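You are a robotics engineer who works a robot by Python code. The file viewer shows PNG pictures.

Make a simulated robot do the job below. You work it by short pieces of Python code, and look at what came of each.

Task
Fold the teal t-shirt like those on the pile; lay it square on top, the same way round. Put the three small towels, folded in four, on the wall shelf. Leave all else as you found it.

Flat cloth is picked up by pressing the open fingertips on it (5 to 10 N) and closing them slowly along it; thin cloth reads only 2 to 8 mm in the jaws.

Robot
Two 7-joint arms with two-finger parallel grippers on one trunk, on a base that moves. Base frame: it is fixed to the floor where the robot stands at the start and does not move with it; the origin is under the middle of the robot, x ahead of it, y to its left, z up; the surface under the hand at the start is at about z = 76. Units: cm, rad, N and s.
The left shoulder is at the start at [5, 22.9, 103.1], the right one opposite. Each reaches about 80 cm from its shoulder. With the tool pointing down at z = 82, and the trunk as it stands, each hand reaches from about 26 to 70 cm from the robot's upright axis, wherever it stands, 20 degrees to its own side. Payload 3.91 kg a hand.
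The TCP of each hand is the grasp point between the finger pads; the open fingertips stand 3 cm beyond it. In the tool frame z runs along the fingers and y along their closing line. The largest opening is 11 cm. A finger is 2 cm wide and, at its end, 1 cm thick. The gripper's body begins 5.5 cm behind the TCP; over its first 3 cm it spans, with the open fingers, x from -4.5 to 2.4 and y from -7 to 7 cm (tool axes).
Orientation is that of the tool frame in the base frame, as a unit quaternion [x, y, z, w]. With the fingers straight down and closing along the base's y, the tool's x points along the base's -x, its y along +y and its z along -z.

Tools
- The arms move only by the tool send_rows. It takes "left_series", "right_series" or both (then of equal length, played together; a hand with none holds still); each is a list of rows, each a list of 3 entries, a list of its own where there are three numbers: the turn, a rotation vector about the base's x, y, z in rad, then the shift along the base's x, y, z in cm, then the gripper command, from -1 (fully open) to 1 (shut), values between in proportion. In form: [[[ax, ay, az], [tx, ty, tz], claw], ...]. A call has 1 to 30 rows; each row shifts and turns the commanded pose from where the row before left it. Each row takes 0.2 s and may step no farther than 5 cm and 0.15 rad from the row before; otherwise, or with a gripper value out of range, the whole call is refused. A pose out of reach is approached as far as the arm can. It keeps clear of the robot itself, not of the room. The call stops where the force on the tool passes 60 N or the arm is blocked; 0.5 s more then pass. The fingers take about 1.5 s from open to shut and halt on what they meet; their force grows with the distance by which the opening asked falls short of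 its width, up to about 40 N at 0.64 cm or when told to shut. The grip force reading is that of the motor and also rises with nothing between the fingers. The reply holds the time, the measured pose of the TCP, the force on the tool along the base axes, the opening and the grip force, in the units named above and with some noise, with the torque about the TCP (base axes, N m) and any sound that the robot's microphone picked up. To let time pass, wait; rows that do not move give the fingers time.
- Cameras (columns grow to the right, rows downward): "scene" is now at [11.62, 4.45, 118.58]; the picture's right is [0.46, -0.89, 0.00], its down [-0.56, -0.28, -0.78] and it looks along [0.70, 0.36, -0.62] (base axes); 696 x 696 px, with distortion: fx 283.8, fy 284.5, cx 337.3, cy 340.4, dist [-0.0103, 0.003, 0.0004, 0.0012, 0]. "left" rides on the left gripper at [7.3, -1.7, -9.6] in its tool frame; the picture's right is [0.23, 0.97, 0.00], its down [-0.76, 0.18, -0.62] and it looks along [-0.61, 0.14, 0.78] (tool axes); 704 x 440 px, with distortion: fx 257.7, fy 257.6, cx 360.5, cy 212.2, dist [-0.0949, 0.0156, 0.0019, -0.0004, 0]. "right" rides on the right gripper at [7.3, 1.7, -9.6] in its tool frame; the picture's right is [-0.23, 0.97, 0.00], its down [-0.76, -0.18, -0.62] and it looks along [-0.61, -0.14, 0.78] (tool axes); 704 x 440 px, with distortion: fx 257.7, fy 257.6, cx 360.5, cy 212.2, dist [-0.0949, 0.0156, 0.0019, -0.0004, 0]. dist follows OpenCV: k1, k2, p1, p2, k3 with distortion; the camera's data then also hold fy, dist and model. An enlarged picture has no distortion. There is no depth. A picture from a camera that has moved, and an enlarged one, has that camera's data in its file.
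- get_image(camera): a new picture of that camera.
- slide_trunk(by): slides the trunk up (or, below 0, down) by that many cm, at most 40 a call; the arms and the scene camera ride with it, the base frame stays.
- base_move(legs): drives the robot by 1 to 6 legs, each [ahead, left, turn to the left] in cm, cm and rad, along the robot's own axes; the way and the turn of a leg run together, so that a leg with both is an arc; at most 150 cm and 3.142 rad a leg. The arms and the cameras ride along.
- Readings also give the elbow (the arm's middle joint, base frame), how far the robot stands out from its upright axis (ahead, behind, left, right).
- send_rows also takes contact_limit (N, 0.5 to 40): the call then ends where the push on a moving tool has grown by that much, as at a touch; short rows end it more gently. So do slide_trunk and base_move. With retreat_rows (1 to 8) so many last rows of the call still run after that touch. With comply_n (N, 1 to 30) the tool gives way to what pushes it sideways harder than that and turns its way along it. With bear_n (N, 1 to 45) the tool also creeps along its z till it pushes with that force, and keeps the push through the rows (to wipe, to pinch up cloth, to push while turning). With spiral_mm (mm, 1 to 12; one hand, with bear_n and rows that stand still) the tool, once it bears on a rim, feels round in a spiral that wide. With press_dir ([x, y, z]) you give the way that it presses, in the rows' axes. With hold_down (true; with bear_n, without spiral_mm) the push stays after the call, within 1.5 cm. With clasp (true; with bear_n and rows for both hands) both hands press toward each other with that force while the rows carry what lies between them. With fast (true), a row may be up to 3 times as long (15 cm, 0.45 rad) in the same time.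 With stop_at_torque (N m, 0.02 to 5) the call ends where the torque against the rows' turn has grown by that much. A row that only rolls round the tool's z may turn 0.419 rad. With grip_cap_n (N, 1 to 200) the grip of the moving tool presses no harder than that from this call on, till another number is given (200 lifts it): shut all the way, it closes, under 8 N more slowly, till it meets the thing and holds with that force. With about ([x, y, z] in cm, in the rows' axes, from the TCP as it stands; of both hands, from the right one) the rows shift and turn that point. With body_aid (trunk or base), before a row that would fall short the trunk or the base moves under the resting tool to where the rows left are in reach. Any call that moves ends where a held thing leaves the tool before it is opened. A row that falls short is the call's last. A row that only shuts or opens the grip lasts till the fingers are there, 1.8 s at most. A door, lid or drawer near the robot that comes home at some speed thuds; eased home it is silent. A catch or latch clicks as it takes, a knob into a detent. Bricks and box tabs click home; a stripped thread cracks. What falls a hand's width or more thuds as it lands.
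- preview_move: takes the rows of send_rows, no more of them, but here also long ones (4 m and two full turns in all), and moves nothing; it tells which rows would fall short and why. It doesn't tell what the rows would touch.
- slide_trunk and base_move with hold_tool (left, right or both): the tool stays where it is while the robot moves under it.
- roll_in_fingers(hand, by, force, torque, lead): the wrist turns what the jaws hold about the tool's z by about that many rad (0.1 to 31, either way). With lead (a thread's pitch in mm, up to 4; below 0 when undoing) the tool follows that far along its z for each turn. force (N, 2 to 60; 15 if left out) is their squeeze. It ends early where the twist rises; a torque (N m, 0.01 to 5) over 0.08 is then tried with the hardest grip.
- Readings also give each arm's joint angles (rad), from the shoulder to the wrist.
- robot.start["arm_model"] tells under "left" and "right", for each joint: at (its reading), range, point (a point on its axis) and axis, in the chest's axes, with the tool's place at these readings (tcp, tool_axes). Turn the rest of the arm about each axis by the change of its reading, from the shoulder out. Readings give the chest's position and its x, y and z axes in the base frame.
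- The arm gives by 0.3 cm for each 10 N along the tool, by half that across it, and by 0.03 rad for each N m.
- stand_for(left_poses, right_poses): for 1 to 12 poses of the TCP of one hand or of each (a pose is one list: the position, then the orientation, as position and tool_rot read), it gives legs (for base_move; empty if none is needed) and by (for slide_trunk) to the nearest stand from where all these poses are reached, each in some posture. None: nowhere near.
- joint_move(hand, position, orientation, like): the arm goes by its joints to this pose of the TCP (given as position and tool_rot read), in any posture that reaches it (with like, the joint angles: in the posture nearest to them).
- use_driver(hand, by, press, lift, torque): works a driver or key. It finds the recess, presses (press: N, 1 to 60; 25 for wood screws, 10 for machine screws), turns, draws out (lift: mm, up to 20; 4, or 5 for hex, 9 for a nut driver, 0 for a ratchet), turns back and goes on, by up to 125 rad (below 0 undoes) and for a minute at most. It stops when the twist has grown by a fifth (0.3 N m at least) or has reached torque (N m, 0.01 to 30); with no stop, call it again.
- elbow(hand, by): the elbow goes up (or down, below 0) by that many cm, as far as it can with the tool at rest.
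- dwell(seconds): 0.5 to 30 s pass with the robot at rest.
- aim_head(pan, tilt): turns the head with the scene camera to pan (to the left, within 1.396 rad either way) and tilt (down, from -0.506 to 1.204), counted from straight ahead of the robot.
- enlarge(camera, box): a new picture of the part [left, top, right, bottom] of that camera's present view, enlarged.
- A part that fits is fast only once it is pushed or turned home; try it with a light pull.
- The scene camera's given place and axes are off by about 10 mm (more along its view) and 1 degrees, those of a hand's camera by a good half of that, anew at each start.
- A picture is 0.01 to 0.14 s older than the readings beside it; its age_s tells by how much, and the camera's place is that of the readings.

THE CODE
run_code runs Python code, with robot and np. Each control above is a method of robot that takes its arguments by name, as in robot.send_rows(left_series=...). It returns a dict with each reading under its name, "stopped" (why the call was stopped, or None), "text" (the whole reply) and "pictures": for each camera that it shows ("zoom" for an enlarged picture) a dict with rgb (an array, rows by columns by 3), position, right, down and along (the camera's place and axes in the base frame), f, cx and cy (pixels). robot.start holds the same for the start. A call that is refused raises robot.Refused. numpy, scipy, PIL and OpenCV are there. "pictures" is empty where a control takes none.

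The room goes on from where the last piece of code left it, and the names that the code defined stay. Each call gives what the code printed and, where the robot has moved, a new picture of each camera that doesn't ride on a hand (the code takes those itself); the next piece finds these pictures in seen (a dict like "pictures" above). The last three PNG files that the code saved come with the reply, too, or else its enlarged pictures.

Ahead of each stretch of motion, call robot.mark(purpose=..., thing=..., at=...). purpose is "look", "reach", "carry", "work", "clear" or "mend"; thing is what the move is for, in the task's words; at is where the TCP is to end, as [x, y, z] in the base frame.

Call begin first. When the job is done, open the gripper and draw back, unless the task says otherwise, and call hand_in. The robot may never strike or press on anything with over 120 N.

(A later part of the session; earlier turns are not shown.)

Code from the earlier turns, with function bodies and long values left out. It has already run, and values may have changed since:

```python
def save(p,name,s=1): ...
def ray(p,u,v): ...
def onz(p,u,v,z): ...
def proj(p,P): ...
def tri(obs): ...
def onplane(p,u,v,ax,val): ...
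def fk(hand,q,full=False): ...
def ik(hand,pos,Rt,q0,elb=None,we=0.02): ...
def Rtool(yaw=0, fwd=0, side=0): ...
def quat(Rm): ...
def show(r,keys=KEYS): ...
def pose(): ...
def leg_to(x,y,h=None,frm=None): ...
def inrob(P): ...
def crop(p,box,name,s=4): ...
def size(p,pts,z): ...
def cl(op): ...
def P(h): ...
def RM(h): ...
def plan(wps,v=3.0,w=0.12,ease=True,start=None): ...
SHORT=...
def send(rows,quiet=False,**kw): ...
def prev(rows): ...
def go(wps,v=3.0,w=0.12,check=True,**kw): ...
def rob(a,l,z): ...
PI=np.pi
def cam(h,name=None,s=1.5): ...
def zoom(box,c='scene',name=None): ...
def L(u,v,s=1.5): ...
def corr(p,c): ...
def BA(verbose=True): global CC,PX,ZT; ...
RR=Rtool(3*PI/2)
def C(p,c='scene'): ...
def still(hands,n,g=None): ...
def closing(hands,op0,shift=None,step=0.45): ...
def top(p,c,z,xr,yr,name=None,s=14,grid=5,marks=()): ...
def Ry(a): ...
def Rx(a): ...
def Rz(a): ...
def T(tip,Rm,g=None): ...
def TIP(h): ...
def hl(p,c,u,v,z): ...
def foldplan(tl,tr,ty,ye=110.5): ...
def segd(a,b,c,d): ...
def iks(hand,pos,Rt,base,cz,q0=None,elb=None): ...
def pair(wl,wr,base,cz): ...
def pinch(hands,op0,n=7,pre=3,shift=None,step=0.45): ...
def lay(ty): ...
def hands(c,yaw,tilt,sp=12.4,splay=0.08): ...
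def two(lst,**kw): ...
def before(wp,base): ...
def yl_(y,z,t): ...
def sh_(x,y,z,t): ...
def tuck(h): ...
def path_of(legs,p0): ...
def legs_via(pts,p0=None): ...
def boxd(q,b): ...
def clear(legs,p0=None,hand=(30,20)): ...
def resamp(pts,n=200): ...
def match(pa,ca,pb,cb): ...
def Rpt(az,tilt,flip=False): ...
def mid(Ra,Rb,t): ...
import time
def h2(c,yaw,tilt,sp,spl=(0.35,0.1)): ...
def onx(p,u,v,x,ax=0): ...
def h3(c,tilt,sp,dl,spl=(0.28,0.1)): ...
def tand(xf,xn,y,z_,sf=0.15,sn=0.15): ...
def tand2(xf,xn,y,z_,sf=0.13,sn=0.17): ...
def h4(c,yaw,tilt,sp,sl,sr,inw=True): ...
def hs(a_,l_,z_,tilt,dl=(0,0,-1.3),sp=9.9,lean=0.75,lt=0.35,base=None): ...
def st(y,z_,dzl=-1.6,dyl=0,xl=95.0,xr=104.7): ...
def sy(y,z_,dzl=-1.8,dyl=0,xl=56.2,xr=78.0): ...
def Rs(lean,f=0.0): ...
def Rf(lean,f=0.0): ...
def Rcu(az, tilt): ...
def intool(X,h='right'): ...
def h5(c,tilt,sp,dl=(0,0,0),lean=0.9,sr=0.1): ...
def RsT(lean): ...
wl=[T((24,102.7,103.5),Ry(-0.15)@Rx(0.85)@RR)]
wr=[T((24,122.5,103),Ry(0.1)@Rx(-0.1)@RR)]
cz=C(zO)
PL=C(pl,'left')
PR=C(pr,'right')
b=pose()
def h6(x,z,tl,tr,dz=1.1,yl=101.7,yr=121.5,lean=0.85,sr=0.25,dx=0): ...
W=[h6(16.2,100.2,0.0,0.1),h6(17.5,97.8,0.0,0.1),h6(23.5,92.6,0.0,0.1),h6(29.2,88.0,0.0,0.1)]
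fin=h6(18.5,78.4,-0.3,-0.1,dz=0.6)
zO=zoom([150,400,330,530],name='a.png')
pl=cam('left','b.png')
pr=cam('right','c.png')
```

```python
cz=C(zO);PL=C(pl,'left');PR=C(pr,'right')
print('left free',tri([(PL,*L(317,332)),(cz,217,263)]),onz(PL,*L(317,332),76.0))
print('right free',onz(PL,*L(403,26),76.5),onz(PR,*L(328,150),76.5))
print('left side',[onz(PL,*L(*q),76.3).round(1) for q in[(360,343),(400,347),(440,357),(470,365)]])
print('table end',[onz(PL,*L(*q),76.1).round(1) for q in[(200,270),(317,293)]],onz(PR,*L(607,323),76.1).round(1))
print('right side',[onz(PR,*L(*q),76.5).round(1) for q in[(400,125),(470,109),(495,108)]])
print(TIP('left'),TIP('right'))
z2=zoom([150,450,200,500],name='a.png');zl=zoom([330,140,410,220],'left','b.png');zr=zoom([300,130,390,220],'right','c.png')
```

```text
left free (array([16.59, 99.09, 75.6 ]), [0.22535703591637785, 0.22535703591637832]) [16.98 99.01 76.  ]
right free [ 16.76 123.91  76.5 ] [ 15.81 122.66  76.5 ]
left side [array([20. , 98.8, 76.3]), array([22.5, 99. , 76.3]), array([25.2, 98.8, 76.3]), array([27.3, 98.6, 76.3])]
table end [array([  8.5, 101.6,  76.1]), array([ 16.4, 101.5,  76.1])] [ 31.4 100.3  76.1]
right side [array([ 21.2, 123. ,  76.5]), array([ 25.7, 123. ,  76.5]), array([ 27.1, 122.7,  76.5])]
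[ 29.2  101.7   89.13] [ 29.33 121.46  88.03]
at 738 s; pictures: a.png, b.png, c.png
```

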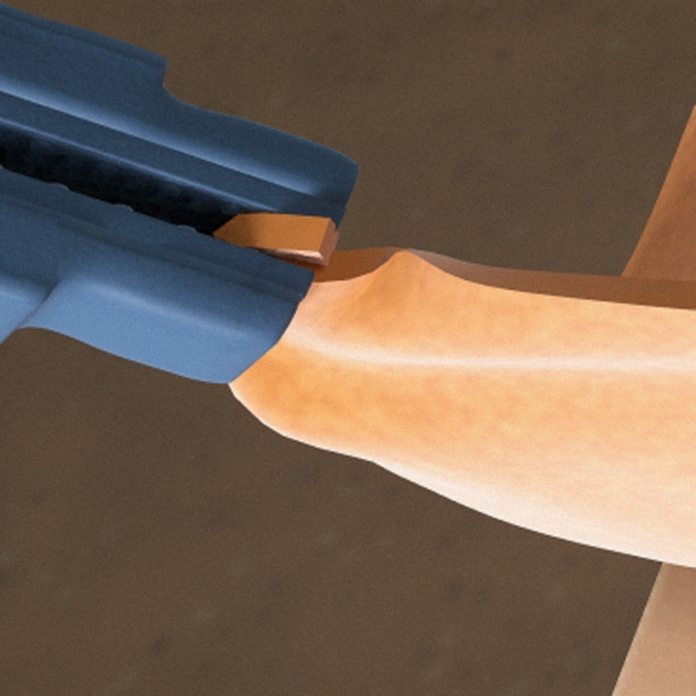

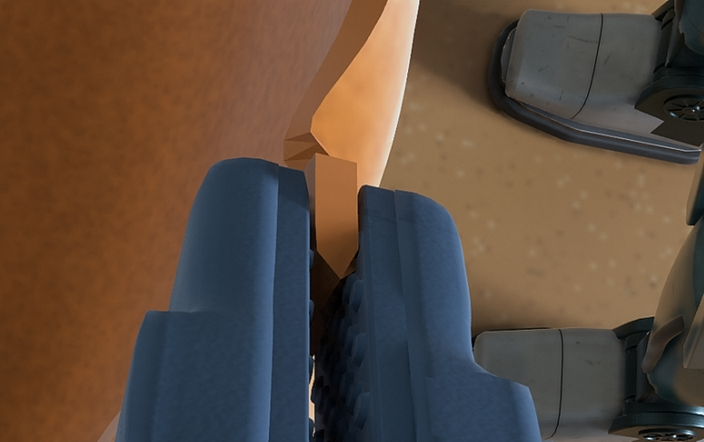

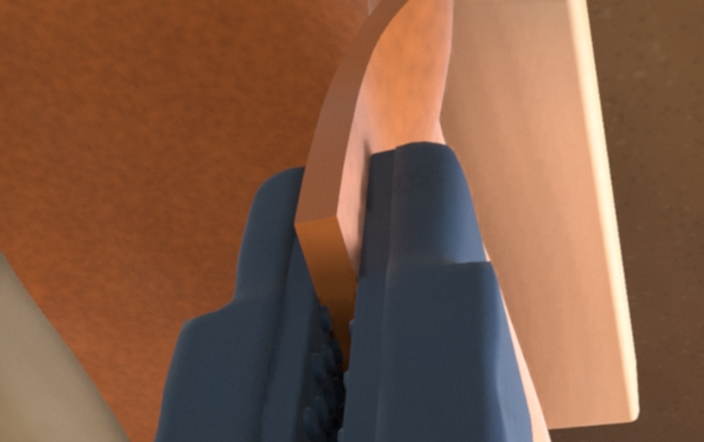

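```python
fin=h6(19.0,78.4,-0.1,-0.1,dz=0.5,dx=-0.6)
robot.mark(purpose='work',thing='orange towel',at=list(map(float,fin[1][0])))
r=go({'left':[fin[0]],'right':[fin[1]]},v=1.4,w=0.1)
zO=zoom([170,410,320,520],name='a.png')
pl=cam('left','b.png');pr=cam('right','c.png')
```

```text
preview 12 rows: every row is in reach
time_s 740.2 | stopped None | left_position [18.23, 99.48, 80.86] | left_force [-0.9, 0.3, 0.1] | left_opening 0.39 | left_elbow [38.41, 92.39, 113.3] | right_position [18.7, 122.21, 81.21] | right_force [-0.3, -1.0, -0.2] | right_opening 0.29 | right_elbow [30.79, 148.91, 114.7] | {"left joints allow a turn about the tool's z of": [0.873, -5.236], "right joints allow a turn about the tool's z of": [3.84, -2.269], 'stops so far': 2}
at 740 s; pictures: scene, a.png, b.png, c.png
```

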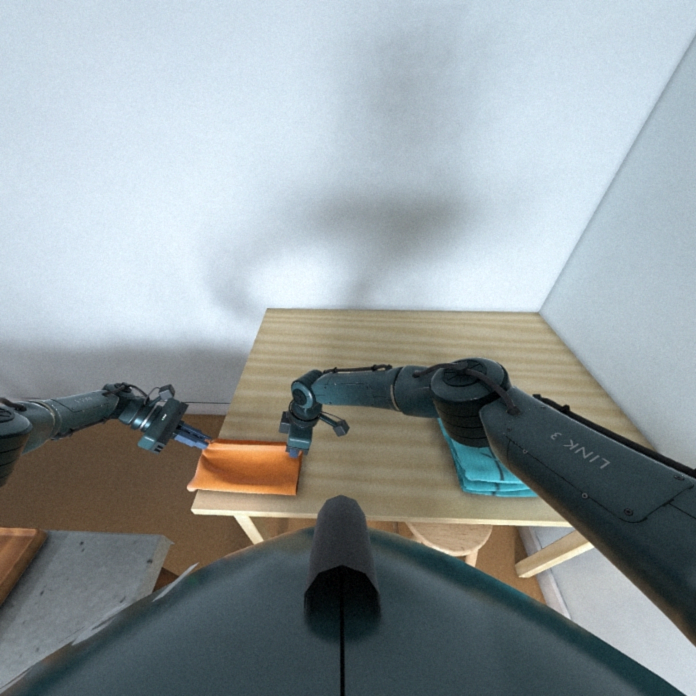

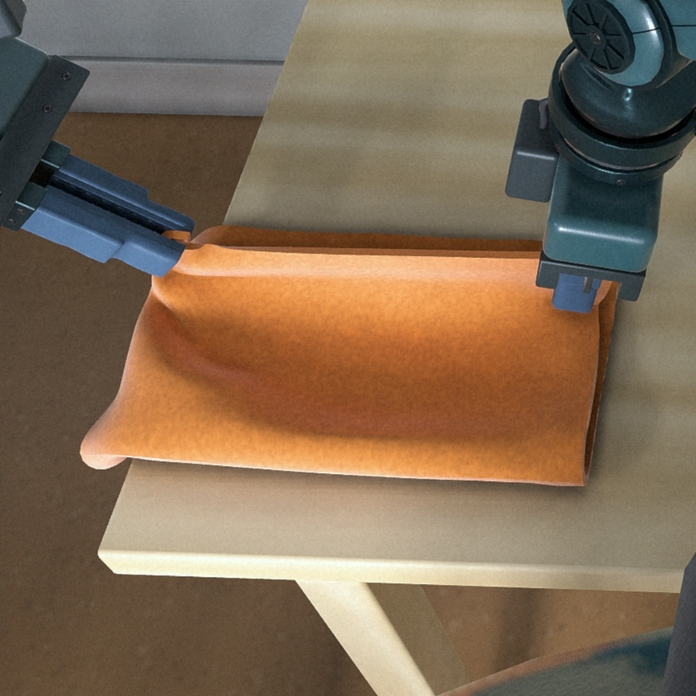

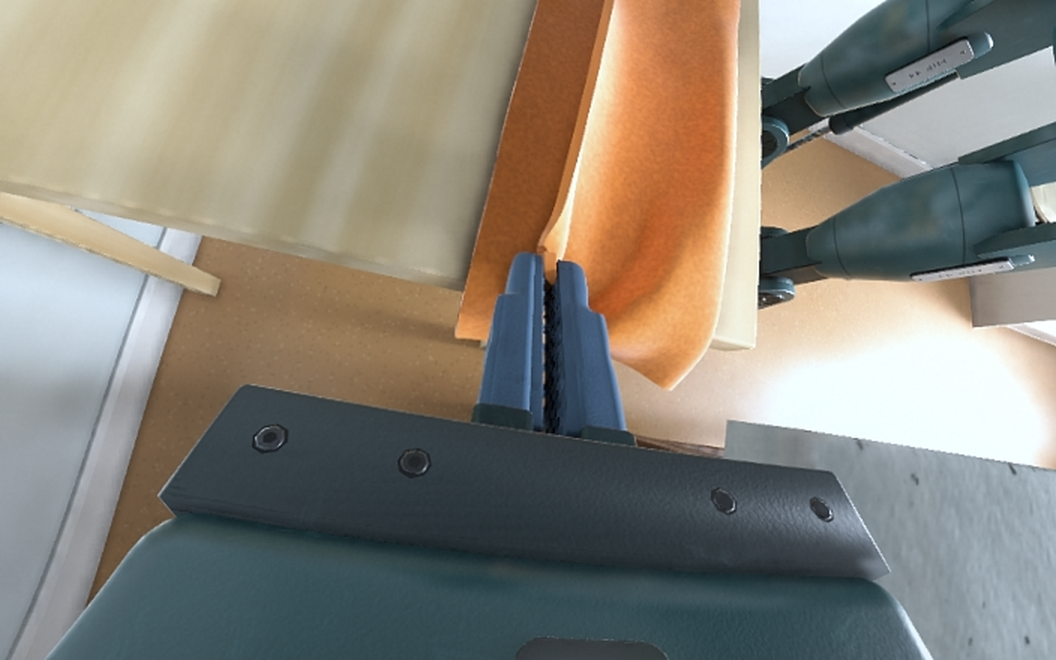

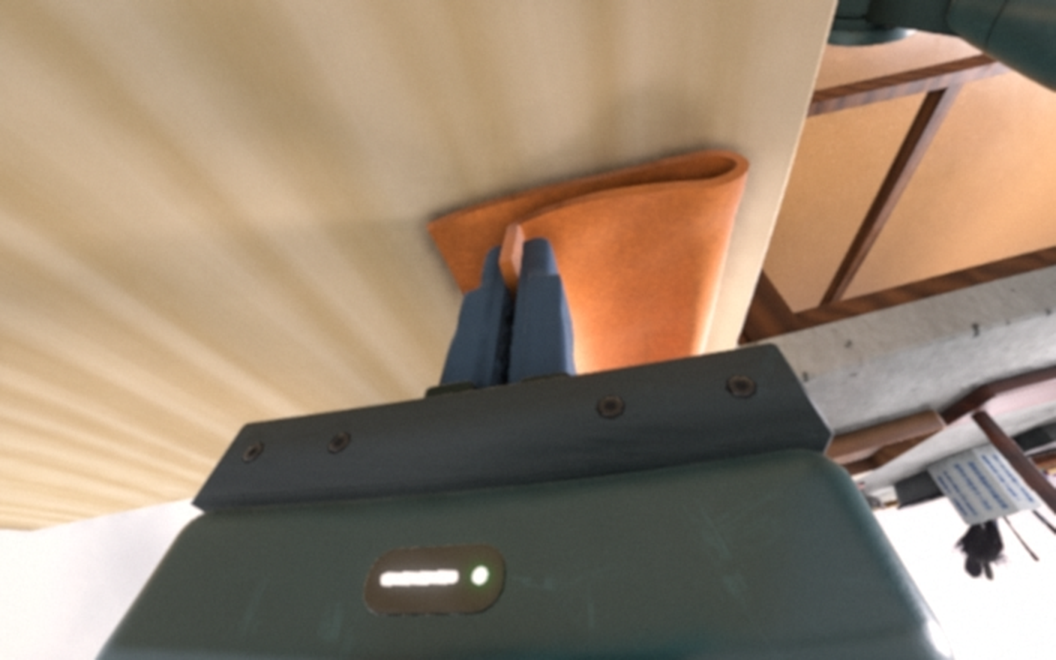

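```python
tl_,tr_=TIP('left'),TIP('right');Rl_,Rr_=RM('left'),RM('right')
robot.mark(purpose='clear',thing='orange towel',at=list(map(float,P('right')+[0,2,8])))
r=send(still(['left','right'],1,cl(3.2)),quiet=True)
wl=[T(tl_+[-0.3,-2.0,2.2],Rl_,cl(3.6)),T(tl_+[1.5,-5,6],Rl_,cl(3.6))]
wr=[T(tr_+[-0.5,0.6,3.0],Rr_,cl(3.2)),T(tr_+[0,3,8],Rr_,cl(3.2))]
r=go({'left':wl,'right':wr},v=1.3,w=0.1)
zO=zoom([170,410,320,520],name='a.png')
pl=cam('left','b.png');pr=cam('right','c.png')
```

```text
preview 8 rows: every row is in reach
time_s 743.2 | stopped None | left_position [19.73, 94.54, 86.88] | left_force [-1.0, -0.6, -0.3] | left_opening 3.49 | left_elbow [40.5, 87.48, 118.61] | right_position [18.69, 125.19, 89.22] | right_force [-0.4, -0.1, -0.1] | right_opening 3.19 | right_elbow [27.79, 154.28, 121.4] | {"left joints allow a turn about the tool's z of": [0.873, -5.236], "right joints allow a turn about the tool's z of": [3.665, -2.443], 'stops so far': 2}
at 743 s; pictures: scene, a.png, b.png, c.png
```

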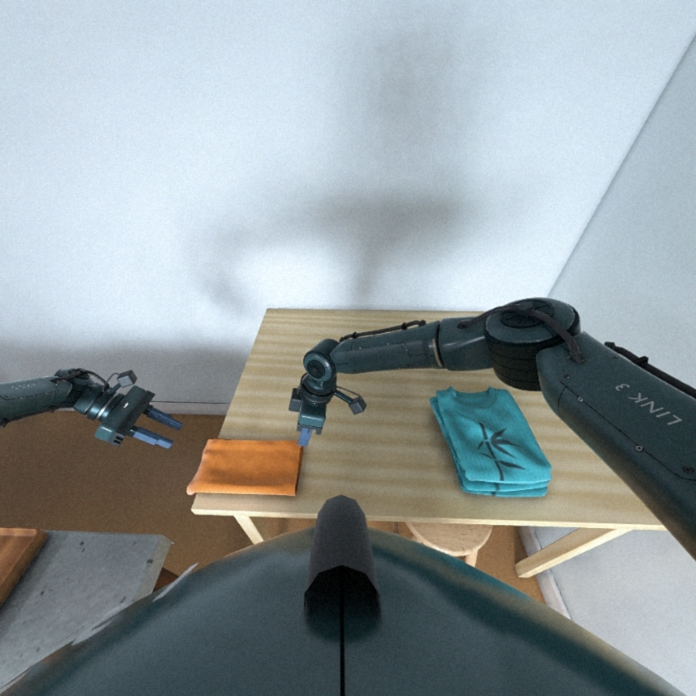

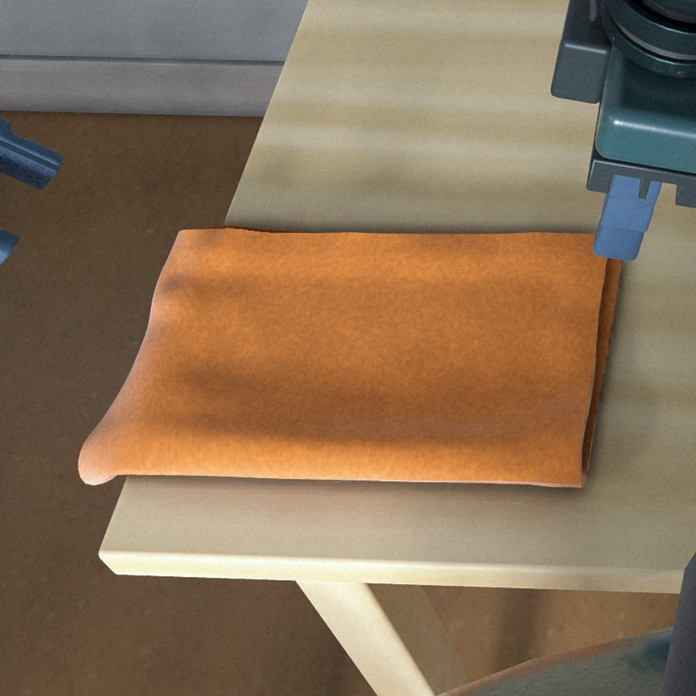

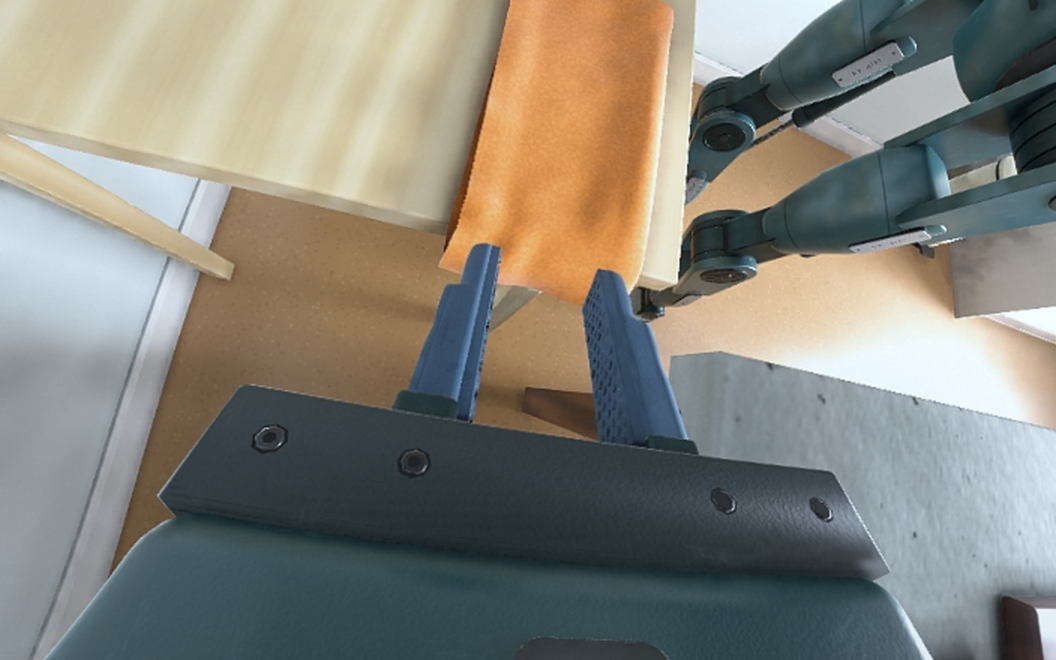

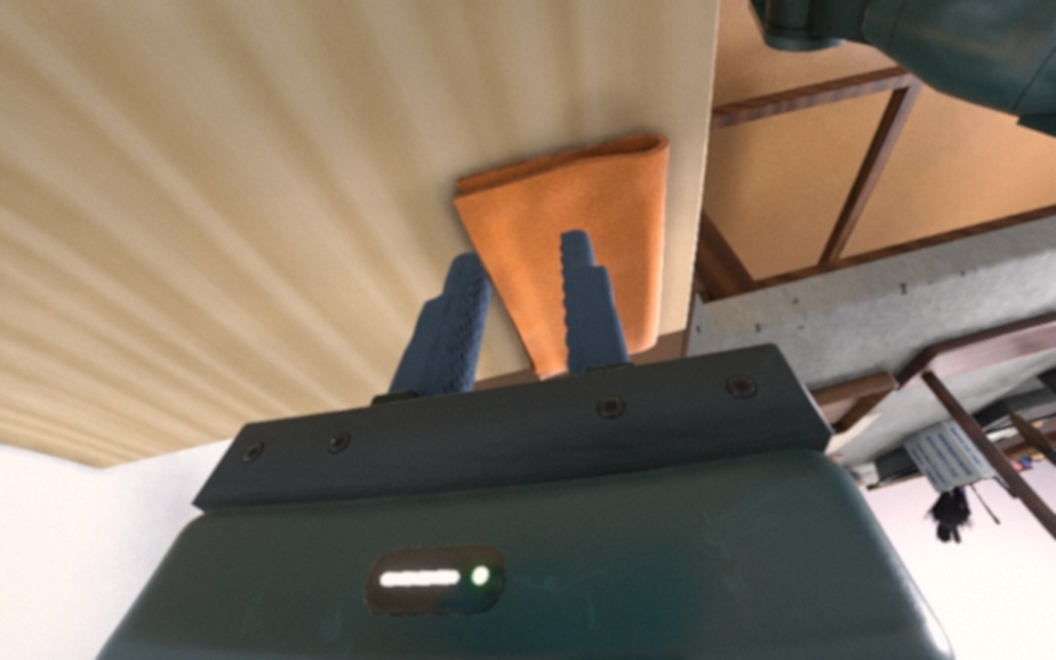

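```python
RE2=Rpt(PI/2,1.35,True);print(RE2.round(2))
b=pose()
for cz_ in(127,120,115,110):
    for tip in((22,95,76.6),(22,101,76.5)):
        w=T(tip,RE2);a=iks('left',w[0],w[1],b,cz_);print(cz_,tip,a['q'].round(2),a['el'].round(),round(a['err'],1),a['m'].round(2))
RPK=Rtool(PI+0.2,0.6)
for dz in(12,15):
    prev(plan({'left':[T((22,95,76.6+dz),RE2,cl(4.4)),T((22,101,76.5+dz),RE2),T((22,108,90+dz),Rpt(PI/2,0.8,True)),T((22,118,103+dz),Rpt(PI/2,0.3,True))],'right':[T((22,154,103+dz),RPK)]*4},v=3,w=0.13))
PL=C(pl,'left');cz=C(zO)
print(tri([(PL,*L(439,267)),(cz,179,231)]))
print([onz(PL,*L(*q),76.1).round(1) for q in[(200,167),(330,201),(445,226),(677,278)]])
print([onz(PL,*L(*q),76.6).round(1) for q in[(500,284),(540,290),(580,303)]])
```

```text
[[-1.    0.    0.  ]
 [ 0.    0.22  0.98]
 [ 0.    0.98 -0.22]]
127 (22, 95, 76.6) [ 0.73  0.63 -2.    0.13  0.24  1.78 -0.98] [ 43.  94. 107.] 10.1 0.1
127 (22, 101, 76.5) [ 0.72  0.55 -1.98  0.13  0.22  1.75 -0.96] [ 42.  96. 106.] 6.6 0.1
120 (22, 95, 76.6) [ 0.81  0.66 -2.01  0.13  0.23  1.9  -0.91] [ 41.  93. 102.] 5.0 0.1
120 (22, 101, 76.5) [ 0.8   0.58 -2.    0.13  0.23  1.86 -0.9 ] [ 41.  95. 101.] 1.2 0.1
115 (22, 95, 76.6) [ 0.88  0.69 -2.04  0.13  0.24  1.98 -0.85] [41. 92. 98.] 1.6 0.03
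115 (22, 101, 76.5) [ 1.03  0.83 -2.11  0.64  0.21  1.66 -0.89] [ 41.  89. 103.] 0.0 0.35
110 (22, 95, 76.6) [ 1.08  0.89 -2.09  0.52  0.17  1.84 -0.83] [42. 88. 99.] 0.0 0.16
110 (22, 101, 76.5) [ 1.24  0.97 -2.22  0.92  0.19  1.56 -0.85] [ 42.  86. 103.] 0.0 0.35
preview 31 rows: left hand would fall short: row 4, 5, 6, 7, 8 (row 4: the arm is stretched; short by 0.2 cm and 0.052 rad; another posture of the arm reaches the last pose; with body_aid the robot looks for a place from which the rows are in reach)
preview 32 rows: every row is in reach
(array([15.62, 99.15, 75.48]), [0.3365653934100881, 0.33656539341009856])
[array([  2. , 101.4,  76.1]), array([  9.2, 101.2,  76.1]), array([ 15.7, 101.3,  76.1]), array([ 31.5, 101.9,  76.1])]
[array([19.5, 98.5, 76.6]), array([21.9, 98.6, 76.6]), array([24.5, 98.4, 76.6])]
at 743 s; pictures: scene
```

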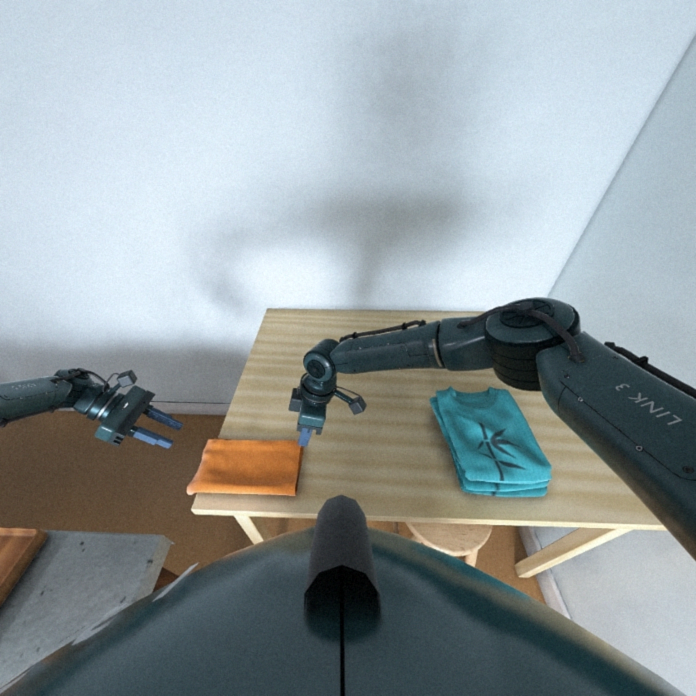

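```python
RE2=Rpt(PI/2,1.3,True)
robot.mark(purpose='reach',thing='orange towel',at=list(map(float,T((22,101,76.5),RE2)[0])))
r=go({'left':[T((22,95.3,76.5+15),RE2,cl(4.4))],'right':[T((22,152,116),RPK)]},v=3.2,w=0.13)
r=robot.slide_trunk(by=-15);show(r,SHORT+['chest position'])
print(TIP('left'),TIP('right'))
ps=cam('scene');u2=proj(ps,[[22,102,76]])[0]
zO=zoom([u2[0]-60,u2[1]-50,u2[0]+60,u2[1]+50],name='a.png')
pl=cam('left','b.png');zl=zoom([270,90,470,260],'left','c.png')
```

```text
preview 14 rows: every row is in reach
time_s 746.6 | stopped None | left_position [21.96, 92.5, 92.37] | left_force [-1.1, -0.7, 0.1] | left_opening 4.4 | left_elbow [41.58, 87.99, 115.49] | right_position [23.68, 152.32, 118.52] | right_force [-0.2, 0.0, 0.1] | right_opening 3.19 | right_elbow [45.0, 182.19, 138.42] | {"left joints allow a turn about the tool's z of": [2.269, -3.84], "right joints allow a turn about the tool's z of": [1.745, -4.189], 'stops so far': 2}
time_s 749.1 | stopped None | left_position [21.95, 92.47, 77.39] | left_force [-0.9, -0.8, -0.1] | left_opening 4.4 | left_elbow [41.3, 88.1, 100.7] | right_position [23.65, 152.33, 103.54] | right_force [-0.4, 0.3, 0.2] | right_opening 3.19 | right_elbow [45.02, 182.09, 123.81] | chest position [63.76, 133.69, 112.21] | {'stops so far': 2}
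[21.96 95.36 76.59] [ 22.   151.99 101.06]
at 749 s; pictures: scene, a.png, b.png, c.png
```

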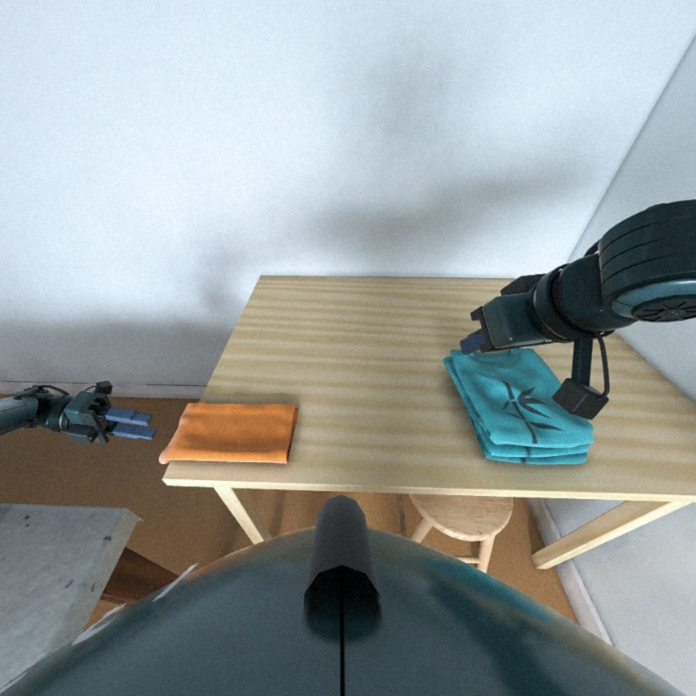

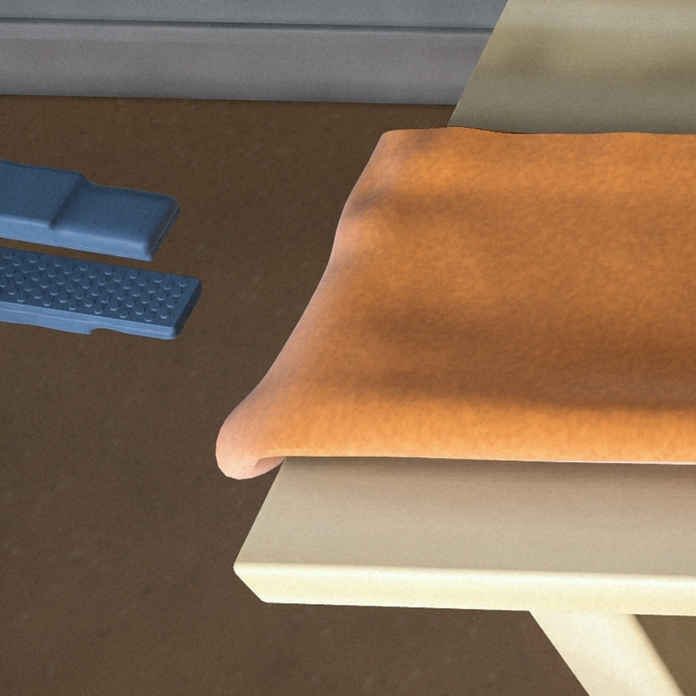

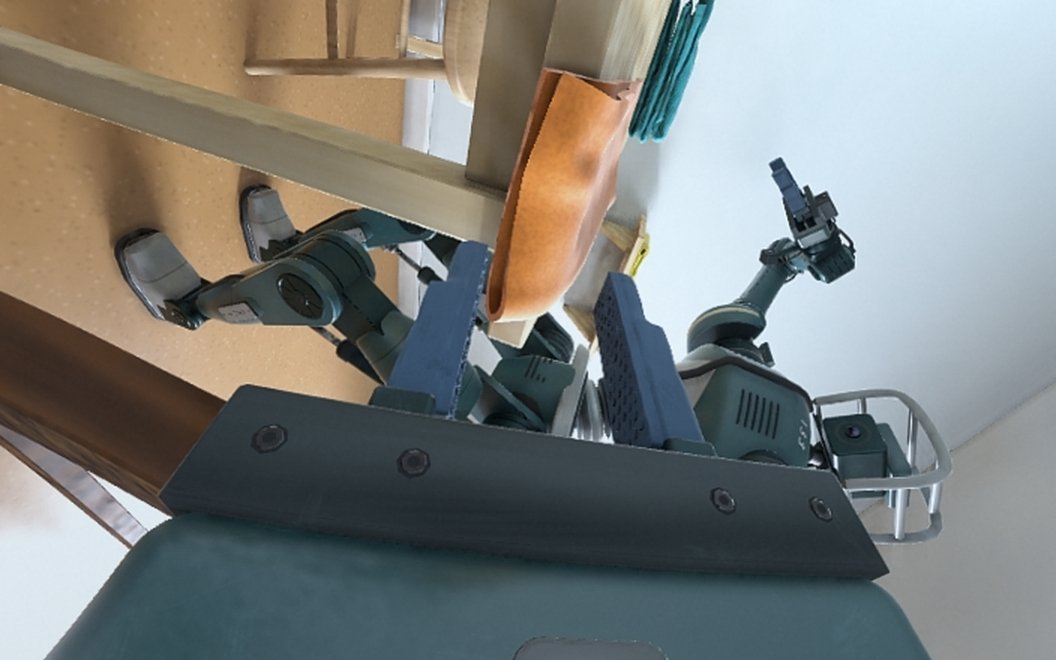

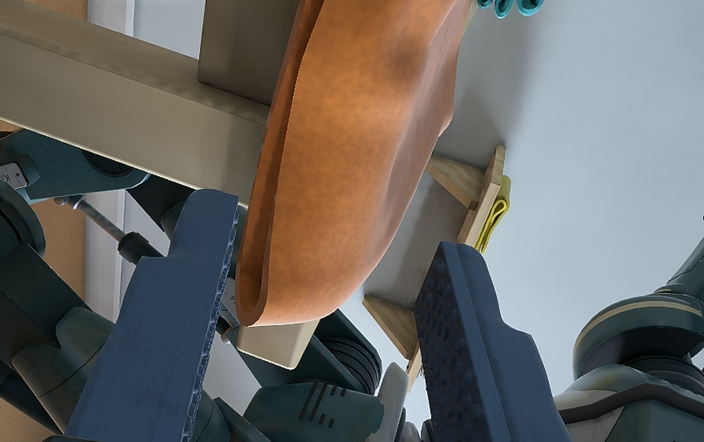

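```python
PL2=C(pl,'left');cz2=C(zO)
print(tri([(PL2,*L(562,72)),(cz2,385,131)]))
print(tri([(PL2,*L(562,72)),(PL,*L(439,267))]))
print(tri([(PL2,*L(495,320)),(cz2,228,470)]))
# edge of top ply seen from the earlier left view and now
cb=np.array([L(*q) for q in[(562,72),(548,110),(535,145),(523,175),(515,210),(508,250),(503,290),(500,312)]])
match(PL,[L(*q) for q in[(500,284),(540,290),(580,303)]],PL2,cb)
print('table corner',tri([(PL2,*L(520,346)),(cz2,236,568)]),tri([(PL2,*L(520,346)),(PL,*L(677,278))]))
for X in[(22,101.5,76.1),(22,101.5,74),(15,101.5,76.1),(15,101.5,73.6),(31.6,101.8,76.1),(31.6,101.8,73.6)]: print(X,(proj(PL2,[X])*1.5).round())
zl2=zoom([330,20,450,130],'left','c.png')
```

```text
(array([15.35, 99.01, 74.97]), [0.520913107433706, 0.520913107433696])
(array([15.84, 99.19, 74.65]), [0.02695485114659565, 0.026954851146591335])
(array([27.84, 99.06, 74.3 ]), [0.06870688251670687, 0.0687068825166987])
(333.1666666666667, 189.16666666666666) [349. 114.] [19.8 99.1 74.1] 0.0
(359.8333333333333, 193.16666666666666) [341. 151.] [22.5 99.4 74.1] 0.0
(386.5, 201.83333333333334) [336. 187.] [25.3 99.  74.3] 0.0
table corner (array([ 31.44, 101.73,  75.65]), [0.03599048097399957, 0.03599048097399354]) (array([ 31.79, 102.07,  75.61]), [0.005737538933045592, 0.005737538933045347])
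(22, 101.5, 76.1) [[566. 215.]]
(22, 101.5, 74) [[527. 202.]]
(15, 101.5, 76.1) [[613.  60.]]
(15, 101.5, 73.6) [[555.  42.]]
(31.6, 101.8, 76.1) [[526. 349.]]
(31.6, 101.8, 73.6) [[491. 335.]]
at 749 s; pictures: c.png
```

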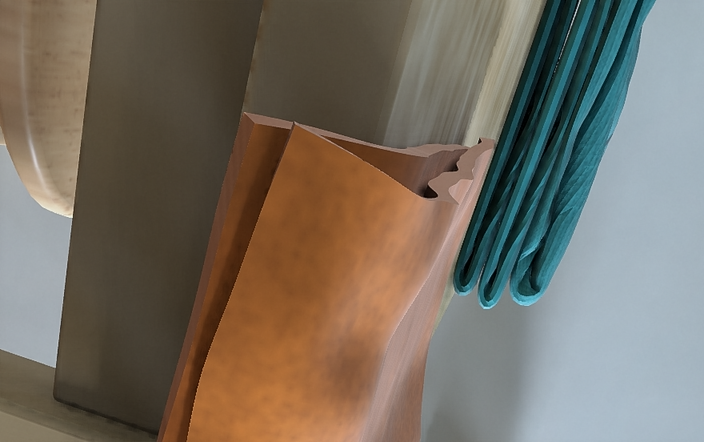

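```python
cl2=C(zl2,'left');cl1=C(zl,'left')
def ony(p,u,v,y):
    w=ray(p,u,v);o=np.array(p['position'],float);return o+w*(y-o[1])/w[1]
for y in(99.5,100,100.5,101): print(y,ony(cl2,246,113,y).round(1),ony(cl1,268,110,y).round(1),ony(cl1,250,200,y).round(1),ony(cl1,237,300,y).round(1))
print('table lower edge',ony(cl2,258,20,101.6).round(1),'upper',ony(cl2,405,30,101.6).round(1))
def LF(y,z,op,lean,x=22.2):   # lower finger's inner tip at (y,z)
    Rm=Rpt(PI/2,lean,True);return T(np.array([x,y,z])+Rm[:,1]*op/2,Rm,cl(op))
for lean in(1.45,1.55):
    W=[LF(98.5,72.6,5.2,lean),LF(101.1,72.7,5.2,lean),LF(100.5,74.5,4.4,lean),LF(100.2,75.8,3.6,lean),LF(101.1,75.8,3.0,lean)]
    prev(plan({'left':W},v=1.0,w=0.08))
```

```text
99.5 [15.9 99.5 73.9] [21.2 99.5 73.5] [23.9 99.5 73.4] [27.6 99.5 73.6]
100 [ 15.9 100.   73.8] [ 21.4 100.   73.3] [ 24.2 100.   73.3] [ 28.  100.   73.5]
100.5 [ 15.9 100.5  73.6] [ 21.6 100.5  73.2] [ 24.5 100.5  73.1] [ 28.4 100.5  73.4]
101 [ 16.  101.   73.5] [ 21.8 101.   73. ] [ 24.8 101.   73. ] [ 28.8 101.   73.2]
table lower edge [ 14.8 101.6  73.2] upper [ 14.3 101.6  75.6]
preview 11 rows: every row is in reach
preview 11 rows: left hand would fall short: row 3, 4 (row 3: joint 6 at its end (1 is at the shoulder); short by 0.9 cm and 0.052 rad; another posture of the arm reaches the last pose; with body_aid the robot looks for a place from which the rows are in reach)
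at 749 s; pictures: scene
```

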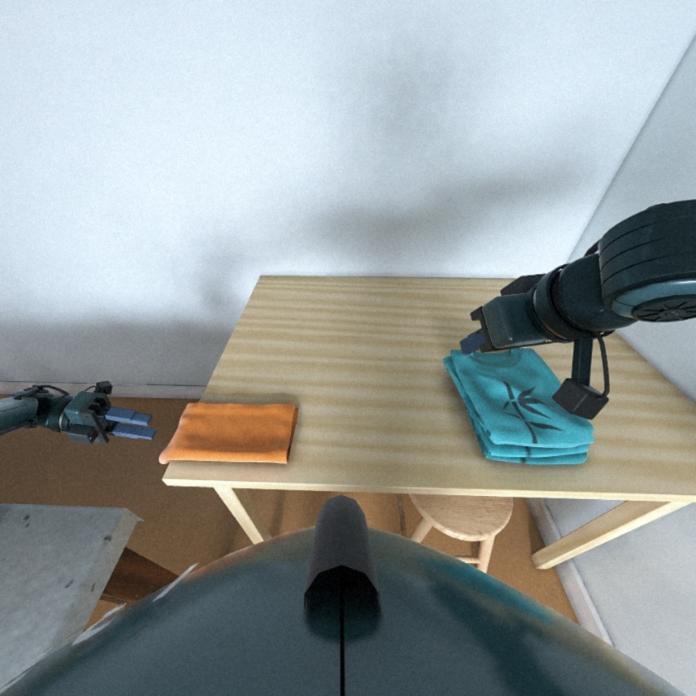

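```python
lean=1.45
W=[LF(98.0,72.5,5.4,lean),LF(101.1,72.5,5.4,lean)]
robot.mark(purpose='reach',thing='orange towel',at=list(map(float,W[-1][0])))
r=go({'left':W},v=1.0,w=0.08,contact_limit=5)
pl=cam('left','b.png');zl=zoom([270,100,470,270],'left','c.png')
zO=zoom([u2[0]-60,u2[1]-50,u2[0]+60,u2[1]+50],name='a.png');print(TIP('left'))
```

```text
preview 8 rows: every row is in reach
time_s 752.1 | stopped None | left_position [22.27, 98.42, 75.51] | left_force [-0.7, -0.8, 0.0] | left_opening 5.39 | left_elbow [41.32, 88.99, 98.9] | right_position [23.66, 152.31, 103.48] | right_force [-0.4, 0.3, 0.0] | right_opening 3.19 | right_elbow [45.0, 182.12, 123.71] | {"left joints allow a turn about the tool's z of": [2.269, -4.014], 'stops so far': 2}
[ 22.27 101.4   75.15]
at 752 s; pictures: scene, b.png, c.png, a.png
```

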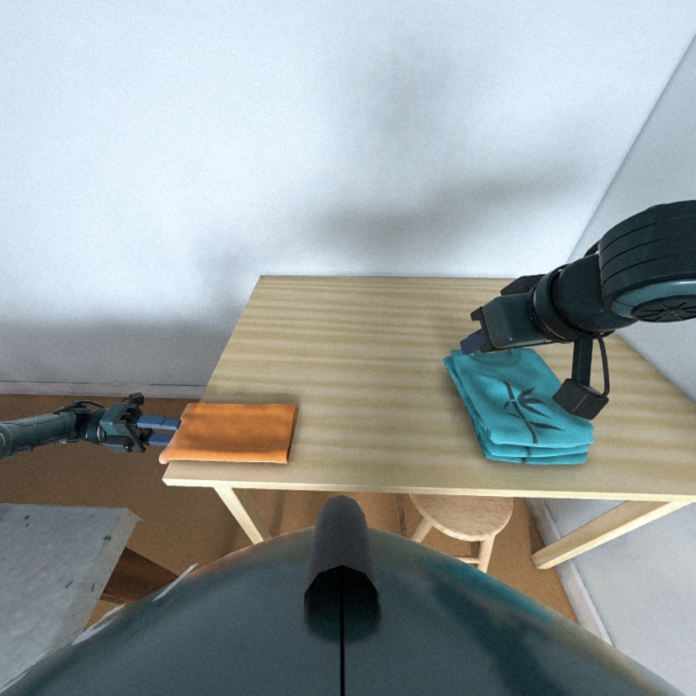

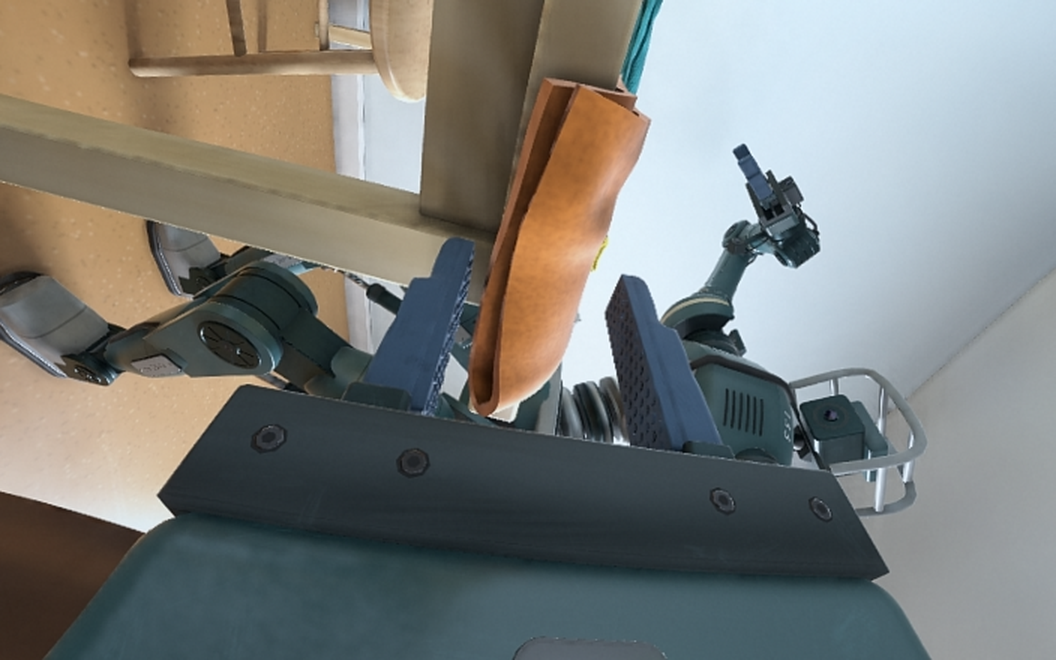

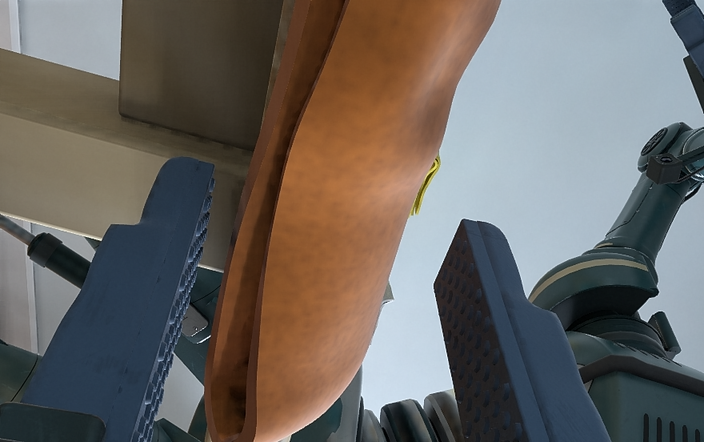

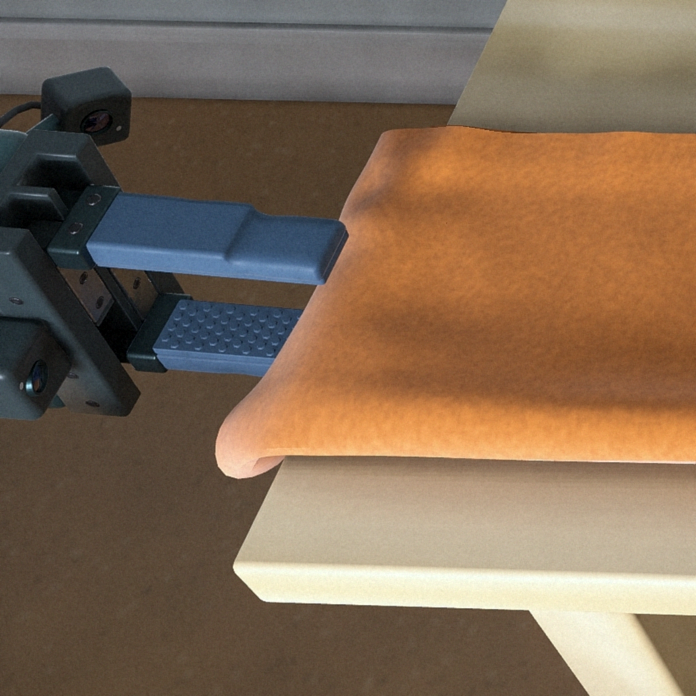

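```python
PL3=C(pl,'left');cl3=C(zl,'left')
print('low corner',tri([(cl2,246,113),(PL3,*L(545,78))]))
print('top corner',tri([(cl2,293,122),(PL3,*L(578,84))]))
print('tube',tri([(cl1,243,325),(PL3,*L(483,416))]))
print('cloth at table edge',tri([(cl2,420,150),(PL3,*L(622,93))]))
Rr=RM('left');t0=TIP('left')
for q in[(1,-2.7,0),(-1,-2.7,0),(1,2.7,0),(-1,2.7,0)]: print(q,(t0+Rr@np.array(q)).round(1),proj(cl3,[t0+Rr@np.array(q)]).round())
```

```text
low corner (array([15.89, 99.61, 73.86]), [0.011310919372270209, 0.011310919372274941])
top corner (array([15.79, 99.33, 74.66]), [0.010554963560832712, 0.010554963560834272])
tube (array([27.81, 98.76, 74.27]), [0.09074224821487027, 0.09074224821488985])
cloth at table edge (array([ 16.02, 104.34,  76.14]), [0.08129894565317158, 0.08129894565316834])
(1, -2.7, 0) [ 21.3 101.1  72.5] [[212. 151.]]
(-1, -2.7, 0) [ 23.3 101.1  72.5] [[200. 232.]]
(1, 2.7, 0) [ 21.3 101.7  77.8] [[461. 207.]]
(-1, 2.7, 0) [ 23.3 101.7  77.8] [[430. 279.]]
at 752 s; pictures: none, as the robot has not moved
```

```python
W=[LF(101.1,73.5,5.0,lean),LF(100.7,74.7,4.2,lean),LF(100.5,75.7,3.4,lean),LF(101.15,75.85,3.0,lean)]
robot.mark(purpose='reach',thing='orange towel',at=list(map(float,W[-1][0])))
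r=go({'left':W},v=0.7,w=0.08,contact_limit=5)
pl=cam('left','b.png');zl=zoom([270,100,470,270],'left','c.png')
zO=zoom([u2[0]-60,u2[1]-50,u2[0]+60,u2[1]+50],name='a.png');print(TIP('left'))
```

```text
preview 6 rows: every row is in reach
time_s 754.0 | stopped None | left_position [22.14, 98.35, 77.66] | left_force [-0.9, -0.7, -0.5] | left_opening 3.15 | left_elbow [42.1, 87.3, 101.1] | right_position [23.66, 152.31, 103.47] | right_force [-0.4, 0.3, 0.0] | right_opening 3.19 | right_elbow [45.0, 182.12, 123.71] | {"left joints allow a turn about the tool's z of": [2.269, -3.84], 'stops so far': 2}
[ 22.12 101.33  77.3 ]
at 754 s; pictures: scene, b.png, c.png, a.png
```

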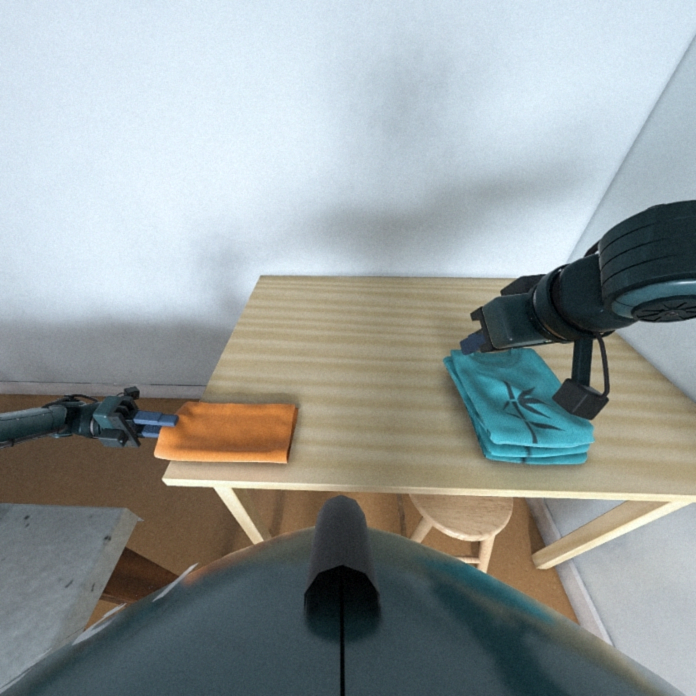

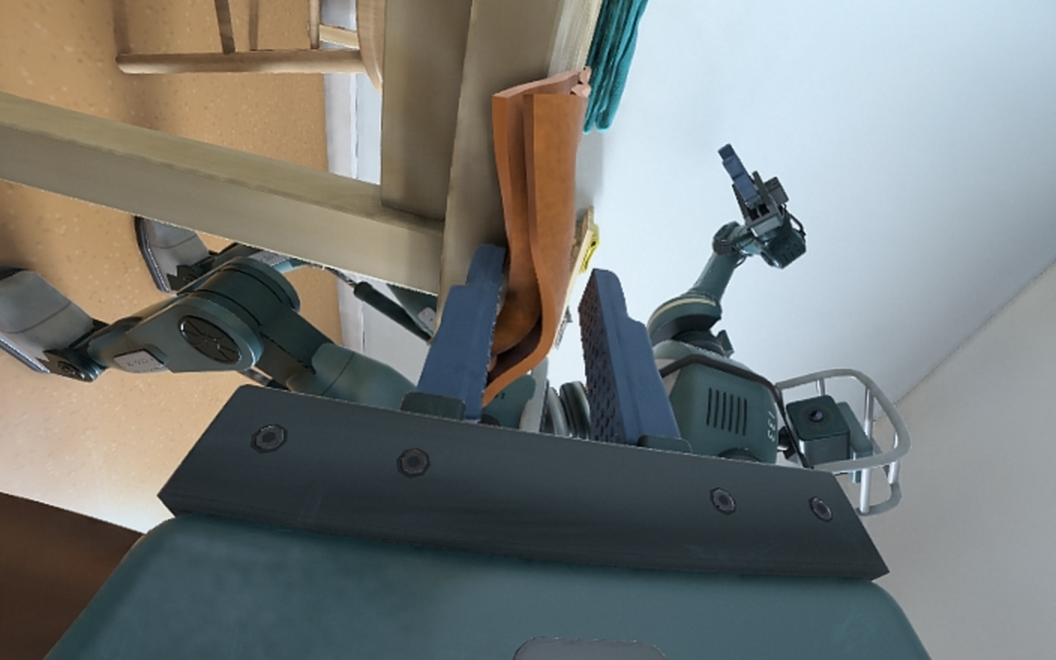

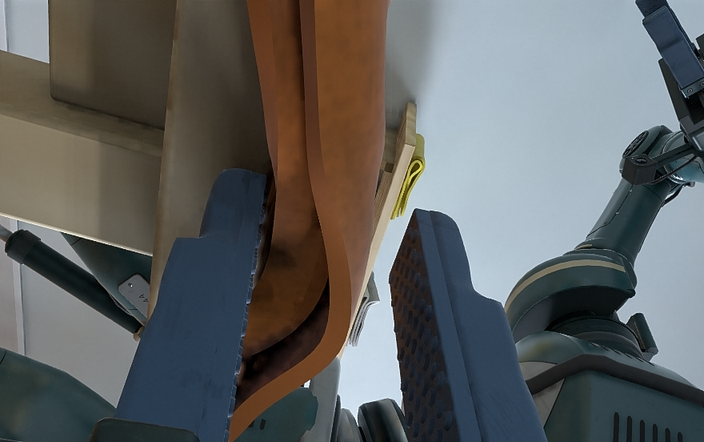

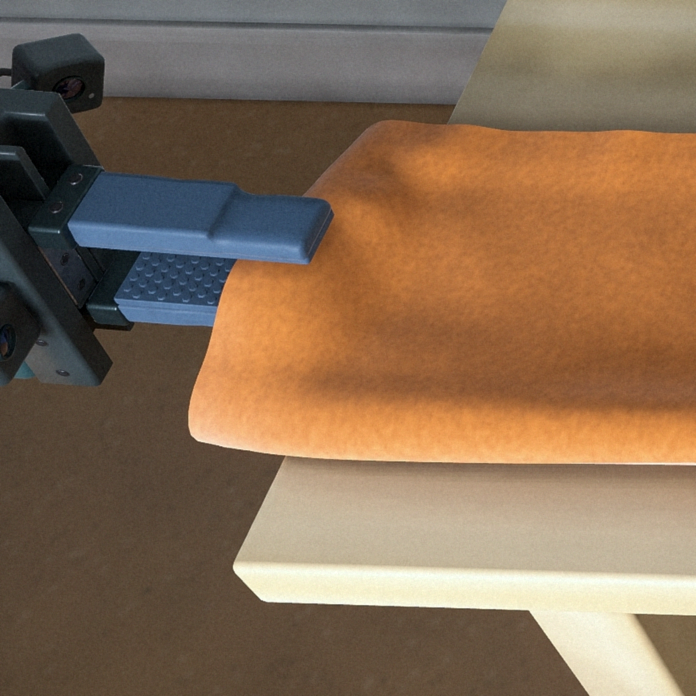

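```python
W=[LF(100.2,76.1,3.0,lean),LF(100.5,76.7,2.8,lean),LF(101.2,76.6,2.8,lean)]
robot.mark(purpose='reach',thing='orange towel',at=list(map(float,W[-1][0])))
r=go({'left':W},v=0.5,w=0.08,contact_limit=5)
pl=cam('left','b.png');zl=zoom([270,100,470,270],'left','c.png')
zO=zoom([u2[0]-60,u2[1]-50,u2[0]+60,u2[1]+50],name='a.png');print(TIP('left'))
```

```text
preview 6 rows: every row is in reach
time_s 755.6 | stopped None | left_position [22.18, 98.41, 78.32] | left_force [-0.8, -0.8, -0.2] | left_opening 2.86 | left_elbow [42.29, 86.91, 101.6] | right_position [23.65, 152.31, 103.47] | right_force [-0.1, 0.0, 0.0] | right_opening 3.19 | right_elbow [45.0, 182.12, 123.71] | {"left joints allow a turn about the tool's z of": [2.269, -4.014], 'stops so far': 2}
[ 22.19 101.39  77.97]
at 756 s; pictures: scene, b.png, c.png, a.png
```

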